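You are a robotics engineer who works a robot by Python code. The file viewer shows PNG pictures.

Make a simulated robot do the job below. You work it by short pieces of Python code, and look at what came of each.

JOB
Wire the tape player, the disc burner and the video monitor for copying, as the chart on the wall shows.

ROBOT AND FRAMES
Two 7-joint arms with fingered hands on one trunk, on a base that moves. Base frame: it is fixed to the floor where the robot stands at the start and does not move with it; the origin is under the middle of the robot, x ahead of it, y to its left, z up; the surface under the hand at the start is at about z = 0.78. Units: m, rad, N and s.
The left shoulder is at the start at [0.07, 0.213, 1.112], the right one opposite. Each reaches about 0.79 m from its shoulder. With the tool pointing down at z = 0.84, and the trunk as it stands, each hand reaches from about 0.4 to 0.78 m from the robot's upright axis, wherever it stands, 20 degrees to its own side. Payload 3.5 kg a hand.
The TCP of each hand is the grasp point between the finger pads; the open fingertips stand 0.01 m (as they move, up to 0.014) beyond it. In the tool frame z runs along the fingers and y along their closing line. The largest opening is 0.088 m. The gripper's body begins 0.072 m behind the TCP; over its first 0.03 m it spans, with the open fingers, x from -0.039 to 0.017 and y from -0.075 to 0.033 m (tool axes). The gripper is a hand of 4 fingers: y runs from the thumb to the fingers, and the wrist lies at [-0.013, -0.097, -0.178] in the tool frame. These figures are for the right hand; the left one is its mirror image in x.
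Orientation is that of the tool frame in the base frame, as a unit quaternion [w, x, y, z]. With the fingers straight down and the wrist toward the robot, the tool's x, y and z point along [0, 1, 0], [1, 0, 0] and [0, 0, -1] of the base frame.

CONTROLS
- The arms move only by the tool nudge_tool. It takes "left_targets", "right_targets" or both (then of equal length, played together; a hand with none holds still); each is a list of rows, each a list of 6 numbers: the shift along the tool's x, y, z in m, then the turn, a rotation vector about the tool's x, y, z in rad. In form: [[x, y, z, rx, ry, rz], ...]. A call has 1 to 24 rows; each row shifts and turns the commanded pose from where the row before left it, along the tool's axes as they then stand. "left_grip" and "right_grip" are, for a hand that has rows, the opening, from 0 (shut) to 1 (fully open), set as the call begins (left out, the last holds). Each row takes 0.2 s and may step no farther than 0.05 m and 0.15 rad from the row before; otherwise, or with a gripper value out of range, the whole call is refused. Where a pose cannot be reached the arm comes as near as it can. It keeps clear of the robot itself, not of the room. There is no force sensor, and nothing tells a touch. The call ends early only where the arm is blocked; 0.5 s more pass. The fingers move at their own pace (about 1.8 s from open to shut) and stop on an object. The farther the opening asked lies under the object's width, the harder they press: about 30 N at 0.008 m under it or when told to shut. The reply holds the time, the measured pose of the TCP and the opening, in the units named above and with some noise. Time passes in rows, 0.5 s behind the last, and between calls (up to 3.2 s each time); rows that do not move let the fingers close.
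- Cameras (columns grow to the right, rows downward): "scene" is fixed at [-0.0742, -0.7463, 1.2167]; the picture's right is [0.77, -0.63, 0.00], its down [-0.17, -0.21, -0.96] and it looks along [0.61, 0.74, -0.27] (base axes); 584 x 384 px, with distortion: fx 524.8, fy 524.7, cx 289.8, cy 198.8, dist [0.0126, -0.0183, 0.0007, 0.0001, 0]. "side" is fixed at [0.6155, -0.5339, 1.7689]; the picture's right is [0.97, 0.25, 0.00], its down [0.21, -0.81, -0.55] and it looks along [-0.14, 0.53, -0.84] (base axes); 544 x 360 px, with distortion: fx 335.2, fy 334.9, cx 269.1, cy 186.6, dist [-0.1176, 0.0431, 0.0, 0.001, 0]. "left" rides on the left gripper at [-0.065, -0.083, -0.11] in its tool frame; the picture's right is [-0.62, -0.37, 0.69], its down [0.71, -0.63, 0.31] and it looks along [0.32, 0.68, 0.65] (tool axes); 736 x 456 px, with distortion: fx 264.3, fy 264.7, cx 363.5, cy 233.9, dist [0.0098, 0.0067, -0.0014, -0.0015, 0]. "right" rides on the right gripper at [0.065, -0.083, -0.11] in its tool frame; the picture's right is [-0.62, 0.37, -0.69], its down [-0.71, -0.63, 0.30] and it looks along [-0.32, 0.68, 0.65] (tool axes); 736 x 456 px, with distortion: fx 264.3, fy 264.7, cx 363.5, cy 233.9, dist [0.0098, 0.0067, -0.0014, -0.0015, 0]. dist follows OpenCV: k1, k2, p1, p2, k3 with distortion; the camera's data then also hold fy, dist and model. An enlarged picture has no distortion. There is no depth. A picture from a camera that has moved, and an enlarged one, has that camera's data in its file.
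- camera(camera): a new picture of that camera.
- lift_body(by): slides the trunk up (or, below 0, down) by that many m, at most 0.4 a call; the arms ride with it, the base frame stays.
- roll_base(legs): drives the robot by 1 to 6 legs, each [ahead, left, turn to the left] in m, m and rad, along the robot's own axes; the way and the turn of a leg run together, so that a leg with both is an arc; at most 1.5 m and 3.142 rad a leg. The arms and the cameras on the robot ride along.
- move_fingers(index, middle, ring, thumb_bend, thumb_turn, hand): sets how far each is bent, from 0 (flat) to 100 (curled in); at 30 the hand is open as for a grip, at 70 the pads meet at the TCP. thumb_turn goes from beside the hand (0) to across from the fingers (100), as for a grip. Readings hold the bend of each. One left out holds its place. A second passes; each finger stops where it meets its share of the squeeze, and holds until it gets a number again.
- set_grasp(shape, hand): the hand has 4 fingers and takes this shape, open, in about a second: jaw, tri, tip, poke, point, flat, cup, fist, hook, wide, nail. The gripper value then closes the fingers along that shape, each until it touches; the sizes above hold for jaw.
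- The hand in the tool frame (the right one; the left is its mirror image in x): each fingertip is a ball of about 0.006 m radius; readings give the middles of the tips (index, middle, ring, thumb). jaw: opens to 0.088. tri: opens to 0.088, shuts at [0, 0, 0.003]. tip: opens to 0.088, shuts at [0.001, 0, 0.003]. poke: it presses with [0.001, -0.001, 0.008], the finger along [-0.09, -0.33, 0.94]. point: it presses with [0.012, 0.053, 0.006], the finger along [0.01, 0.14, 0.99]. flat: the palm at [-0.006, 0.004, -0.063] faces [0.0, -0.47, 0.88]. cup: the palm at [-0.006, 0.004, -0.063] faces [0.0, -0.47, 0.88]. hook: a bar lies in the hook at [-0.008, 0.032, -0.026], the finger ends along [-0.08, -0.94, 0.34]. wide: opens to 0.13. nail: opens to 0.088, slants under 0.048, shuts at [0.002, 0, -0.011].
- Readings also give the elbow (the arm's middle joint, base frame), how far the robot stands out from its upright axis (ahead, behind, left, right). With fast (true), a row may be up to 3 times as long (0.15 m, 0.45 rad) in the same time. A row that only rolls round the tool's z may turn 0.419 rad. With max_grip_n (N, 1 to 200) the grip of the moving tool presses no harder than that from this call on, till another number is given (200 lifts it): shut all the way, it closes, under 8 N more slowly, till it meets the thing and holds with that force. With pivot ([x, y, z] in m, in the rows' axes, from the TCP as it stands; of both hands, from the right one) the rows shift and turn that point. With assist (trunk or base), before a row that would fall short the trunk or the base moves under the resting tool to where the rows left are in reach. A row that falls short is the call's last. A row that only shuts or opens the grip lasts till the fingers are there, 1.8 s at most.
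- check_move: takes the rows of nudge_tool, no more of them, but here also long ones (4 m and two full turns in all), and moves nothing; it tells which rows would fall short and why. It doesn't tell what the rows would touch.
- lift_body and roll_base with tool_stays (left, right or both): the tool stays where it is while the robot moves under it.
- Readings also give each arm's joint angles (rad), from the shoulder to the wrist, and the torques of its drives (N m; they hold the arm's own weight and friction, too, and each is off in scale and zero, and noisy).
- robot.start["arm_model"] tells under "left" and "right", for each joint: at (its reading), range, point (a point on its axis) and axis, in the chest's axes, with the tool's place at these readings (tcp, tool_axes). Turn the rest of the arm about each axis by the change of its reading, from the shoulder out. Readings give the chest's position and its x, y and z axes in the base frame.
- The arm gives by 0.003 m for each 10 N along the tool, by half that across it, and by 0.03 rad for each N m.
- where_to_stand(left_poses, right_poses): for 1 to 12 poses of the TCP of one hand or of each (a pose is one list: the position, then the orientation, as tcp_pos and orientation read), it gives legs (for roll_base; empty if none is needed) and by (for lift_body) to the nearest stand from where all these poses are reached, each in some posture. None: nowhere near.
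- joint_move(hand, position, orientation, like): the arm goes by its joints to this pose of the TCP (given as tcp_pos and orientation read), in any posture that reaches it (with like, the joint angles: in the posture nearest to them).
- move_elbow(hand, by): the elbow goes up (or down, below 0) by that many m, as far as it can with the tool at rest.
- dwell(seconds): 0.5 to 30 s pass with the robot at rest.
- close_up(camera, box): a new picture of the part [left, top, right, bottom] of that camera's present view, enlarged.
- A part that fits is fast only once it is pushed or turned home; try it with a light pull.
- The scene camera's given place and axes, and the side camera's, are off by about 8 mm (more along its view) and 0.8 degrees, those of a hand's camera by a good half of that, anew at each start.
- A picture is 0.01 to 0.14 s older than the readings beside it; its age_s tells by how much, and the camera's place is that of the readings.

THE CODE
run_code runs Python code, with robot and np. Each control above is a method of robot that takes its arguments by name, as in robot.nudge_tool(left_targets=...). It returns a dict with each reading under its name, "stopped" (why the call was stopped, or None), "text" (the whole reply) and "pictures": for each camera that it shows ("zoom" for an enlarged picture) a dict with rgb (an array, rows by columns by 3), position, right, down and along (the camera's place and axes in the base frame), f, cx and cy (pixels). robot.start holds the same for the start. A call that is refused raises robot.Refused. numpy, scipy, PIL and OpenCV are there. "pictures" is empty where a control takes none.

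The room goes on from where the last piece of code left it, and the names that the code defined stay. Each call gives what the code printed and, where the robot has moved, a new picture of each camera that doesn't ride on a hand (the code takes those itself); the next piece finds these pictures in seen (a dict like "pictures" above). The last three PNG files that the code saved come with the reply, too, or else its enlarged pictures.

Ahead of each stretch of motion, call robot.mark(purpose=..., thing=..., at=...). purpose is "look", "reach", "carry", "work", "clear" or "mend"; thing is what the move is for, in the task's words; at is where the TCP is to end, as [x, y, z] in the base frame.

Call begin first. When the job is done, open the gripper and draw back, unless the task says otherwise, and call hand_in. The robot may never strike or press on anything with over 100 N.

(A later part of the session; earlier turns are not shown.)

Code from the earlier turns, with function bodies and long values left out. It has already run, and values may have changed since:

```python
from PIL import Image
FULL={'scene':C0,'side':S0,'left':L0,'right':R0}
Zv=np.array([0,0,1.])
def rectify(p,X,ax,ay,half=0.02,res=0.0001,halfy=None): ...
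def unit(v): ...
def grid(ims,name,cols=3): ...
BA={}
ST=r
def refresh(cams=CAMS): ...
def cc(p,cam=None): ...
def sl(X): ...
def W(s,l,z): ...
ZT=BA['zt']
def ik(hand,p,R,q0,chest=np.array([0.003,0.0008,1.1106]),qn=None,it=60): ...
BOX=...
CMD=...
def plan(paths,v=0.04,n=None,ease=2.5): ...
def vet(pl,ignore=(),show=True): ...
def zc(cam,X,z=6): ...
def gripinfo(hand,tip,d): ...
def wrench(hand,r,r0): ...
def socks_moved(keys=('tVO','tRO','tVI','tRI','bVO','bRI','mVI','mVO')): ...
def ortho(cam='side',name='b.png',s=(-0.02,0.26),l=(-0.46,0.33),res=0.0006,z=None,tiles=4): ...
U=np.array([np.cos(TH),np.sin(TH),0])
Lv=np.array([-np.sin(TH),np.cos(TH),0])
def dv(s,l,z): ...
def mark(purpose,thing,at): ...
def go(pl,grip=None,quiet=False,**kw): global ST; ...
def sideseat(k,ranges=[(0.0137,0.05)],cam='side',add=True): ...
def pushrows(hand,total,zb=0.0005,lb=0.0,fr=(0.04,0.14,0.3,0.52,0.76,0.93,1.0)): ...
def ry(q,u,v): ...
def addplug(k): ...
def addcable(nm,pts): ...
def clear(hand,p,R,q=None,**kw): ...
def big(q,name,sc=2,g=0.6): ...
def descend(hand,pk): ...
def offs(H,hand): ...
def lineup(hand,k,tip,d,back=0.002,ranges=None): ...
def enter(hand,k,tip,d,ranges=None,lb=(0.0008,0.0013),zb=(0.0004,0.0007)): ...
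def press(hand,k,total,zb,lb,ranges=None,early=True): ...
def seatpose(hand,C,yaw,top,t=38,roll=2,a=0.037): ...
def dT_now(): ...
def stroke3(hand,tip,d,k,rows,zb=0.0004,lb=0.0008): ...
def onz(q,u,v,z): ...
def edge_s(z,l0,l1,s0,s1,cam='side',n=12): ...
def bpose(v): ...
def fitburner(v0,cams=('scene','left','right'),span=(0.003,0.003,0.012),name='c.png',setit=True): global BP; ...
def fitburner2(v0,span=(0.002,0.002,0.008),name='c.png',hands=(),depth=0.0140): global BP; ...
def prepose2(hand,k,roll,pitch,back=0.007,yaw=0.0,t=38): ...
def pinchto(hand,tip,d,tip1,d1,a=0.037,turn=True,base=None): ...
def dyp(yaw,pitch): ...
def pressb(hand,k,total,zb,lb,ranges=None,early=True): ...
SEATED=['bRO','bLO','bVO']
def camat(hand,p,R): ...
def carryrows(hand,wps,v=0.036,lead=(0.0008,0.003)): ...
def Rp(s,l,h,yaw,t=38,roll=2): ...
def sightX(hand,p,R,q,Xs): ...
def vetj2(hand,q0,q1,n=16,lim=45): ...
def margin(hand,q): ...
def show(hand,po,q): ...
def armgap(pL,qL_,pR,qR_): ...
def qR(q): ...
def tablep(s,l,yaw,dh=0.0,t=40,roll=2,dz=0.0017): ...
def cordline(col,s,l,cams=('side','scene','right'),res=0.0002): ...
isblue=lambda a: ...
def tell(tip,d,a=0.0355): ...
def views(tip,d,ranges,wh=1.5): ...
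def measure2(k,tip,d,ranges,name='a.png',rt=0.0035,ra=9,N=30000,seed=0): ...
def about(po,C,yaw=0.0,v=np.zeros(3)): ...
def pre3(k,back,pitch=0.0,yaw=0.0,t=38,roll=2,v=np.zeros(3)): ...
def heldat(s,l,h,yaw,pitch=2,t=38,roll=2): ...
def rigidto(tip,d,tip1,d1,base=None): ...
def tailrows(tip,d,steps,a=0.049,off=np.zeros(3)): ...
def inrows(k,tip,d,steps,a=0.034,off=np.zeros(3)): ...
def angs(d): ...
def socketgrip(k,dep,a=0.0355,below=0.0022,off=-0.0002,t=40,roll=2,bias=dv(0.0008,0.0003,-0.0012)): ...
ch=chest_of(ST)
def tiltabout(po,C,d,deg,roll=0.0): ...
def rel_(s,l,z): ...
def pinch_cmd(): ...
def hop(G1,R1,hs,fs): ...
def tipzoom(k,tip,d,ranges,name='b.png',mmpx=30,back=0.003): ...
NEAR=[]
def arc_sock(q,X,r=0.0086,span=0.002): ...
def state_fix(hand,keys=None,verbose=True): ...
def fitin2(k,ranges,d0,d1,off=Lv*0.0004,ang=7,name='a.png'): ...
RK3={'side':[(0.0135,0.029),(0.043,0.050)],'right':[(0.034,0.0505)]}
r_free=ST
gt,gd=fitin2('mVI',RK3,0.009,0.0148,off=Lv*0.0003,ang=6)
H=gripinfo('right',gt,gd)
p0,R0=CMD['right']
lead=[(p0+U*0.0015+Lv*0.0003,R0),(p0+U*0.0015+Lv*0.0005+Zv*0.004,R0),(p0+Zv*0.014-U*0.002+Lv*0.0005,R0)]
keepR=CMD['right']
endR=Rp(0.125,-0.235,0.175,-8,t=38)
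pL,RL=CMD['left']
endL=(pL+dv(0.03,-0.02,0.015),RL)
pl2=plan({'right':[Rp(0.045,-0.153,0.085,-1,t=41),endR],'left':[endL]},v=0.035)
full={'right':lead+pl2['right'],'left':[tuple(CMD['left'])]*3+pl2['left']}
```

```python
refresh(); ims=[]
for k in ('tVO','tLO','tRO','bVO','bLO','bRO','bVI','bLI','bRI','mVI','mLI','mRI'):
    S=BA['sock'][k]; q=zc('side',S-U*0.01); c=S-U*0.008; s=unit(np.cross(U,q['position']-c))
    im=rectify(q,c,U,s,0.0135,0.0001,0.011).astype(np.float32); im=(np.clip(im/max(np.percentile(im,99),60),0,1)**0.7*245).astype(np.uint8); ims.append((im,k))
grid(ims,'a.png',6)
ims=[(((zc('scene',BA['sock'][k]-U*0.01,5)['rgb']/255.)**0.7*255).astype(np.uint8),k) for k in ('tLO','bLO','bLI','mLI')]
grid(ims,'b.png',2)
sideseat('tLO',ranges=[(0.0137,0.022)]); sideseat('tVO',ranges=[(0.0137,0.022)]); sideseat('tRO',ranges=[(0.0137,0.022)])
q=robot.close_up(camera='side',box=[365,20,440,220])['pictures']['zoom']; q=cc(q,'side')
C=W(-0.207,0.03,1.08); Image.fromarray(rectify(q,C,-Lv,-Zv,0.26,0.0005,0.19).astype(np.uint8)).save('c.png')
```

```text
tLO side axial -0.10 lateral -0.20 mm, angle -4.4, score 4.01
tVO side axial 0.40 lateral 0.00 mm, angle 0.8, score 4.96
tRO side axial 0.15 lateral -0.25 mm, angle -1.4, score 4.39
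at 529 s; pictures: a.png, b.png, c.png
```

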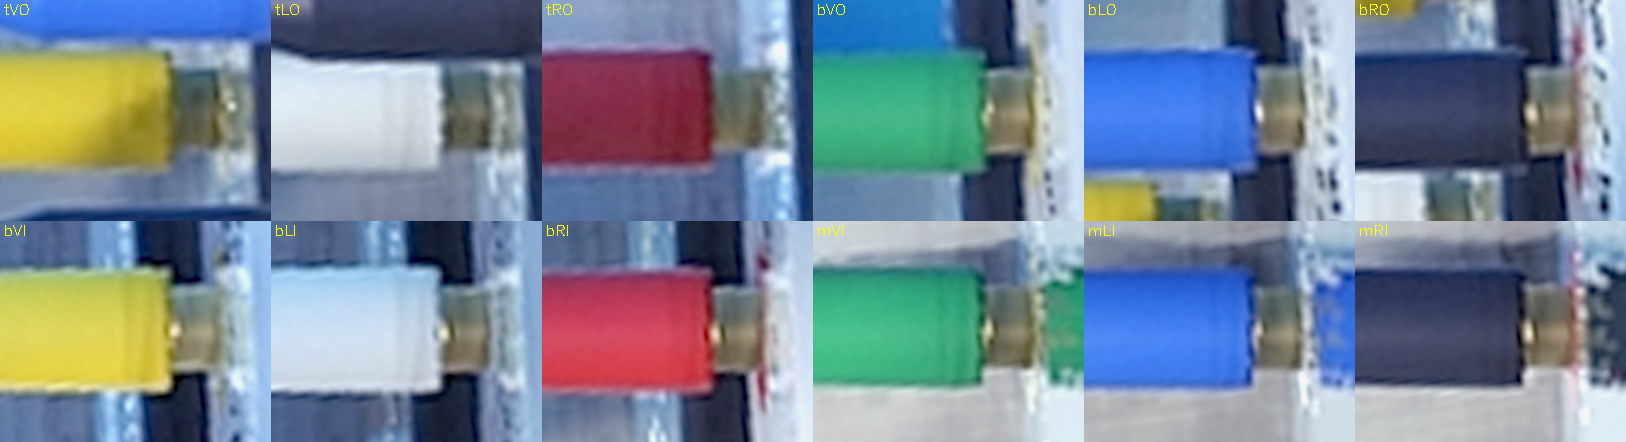

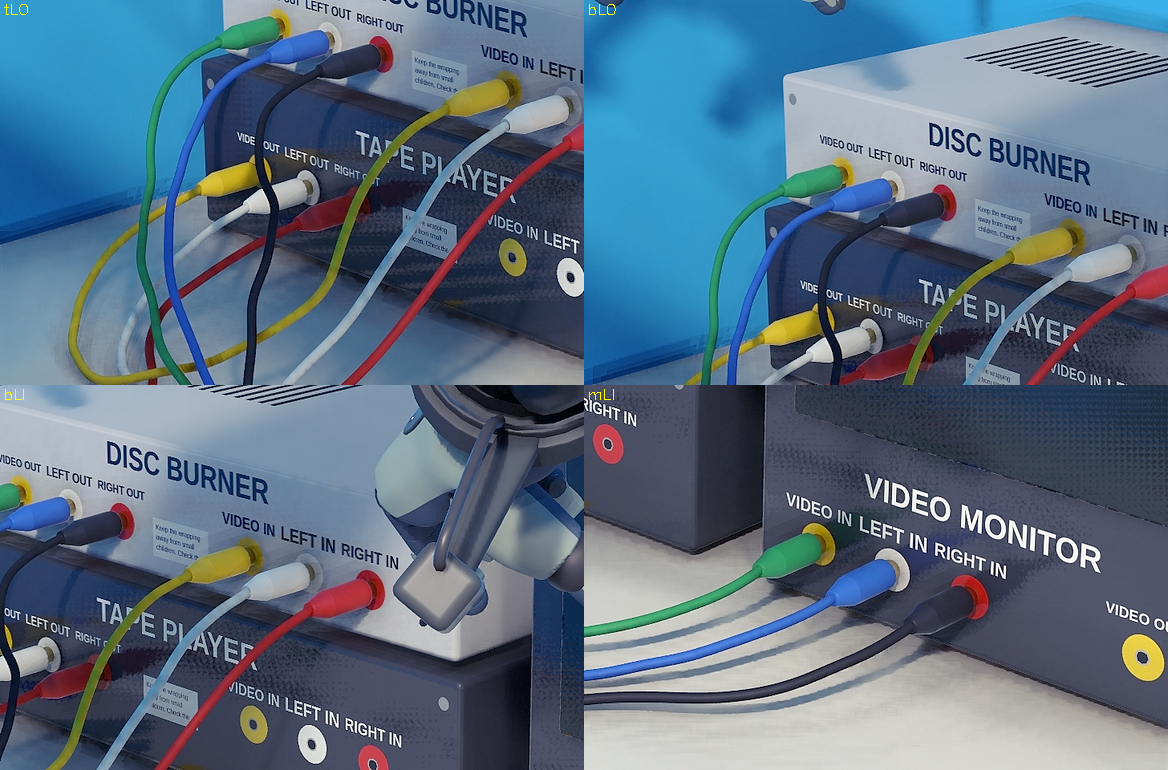

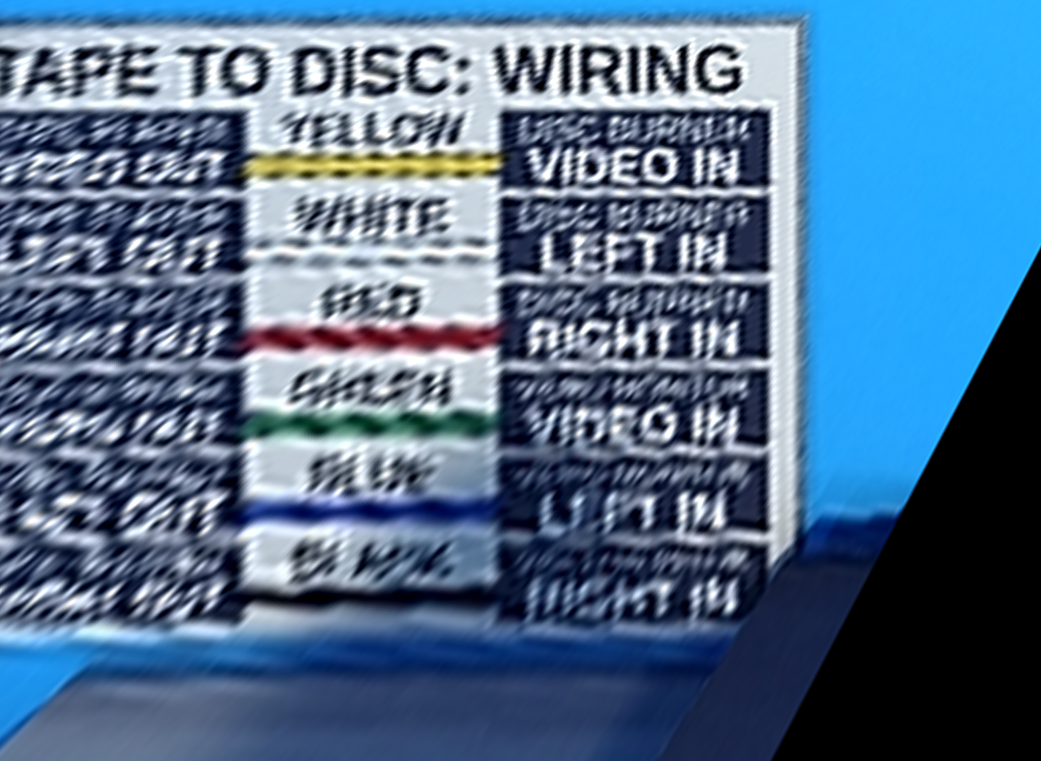

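Request:
hand_in()

```text
Handed in.
```

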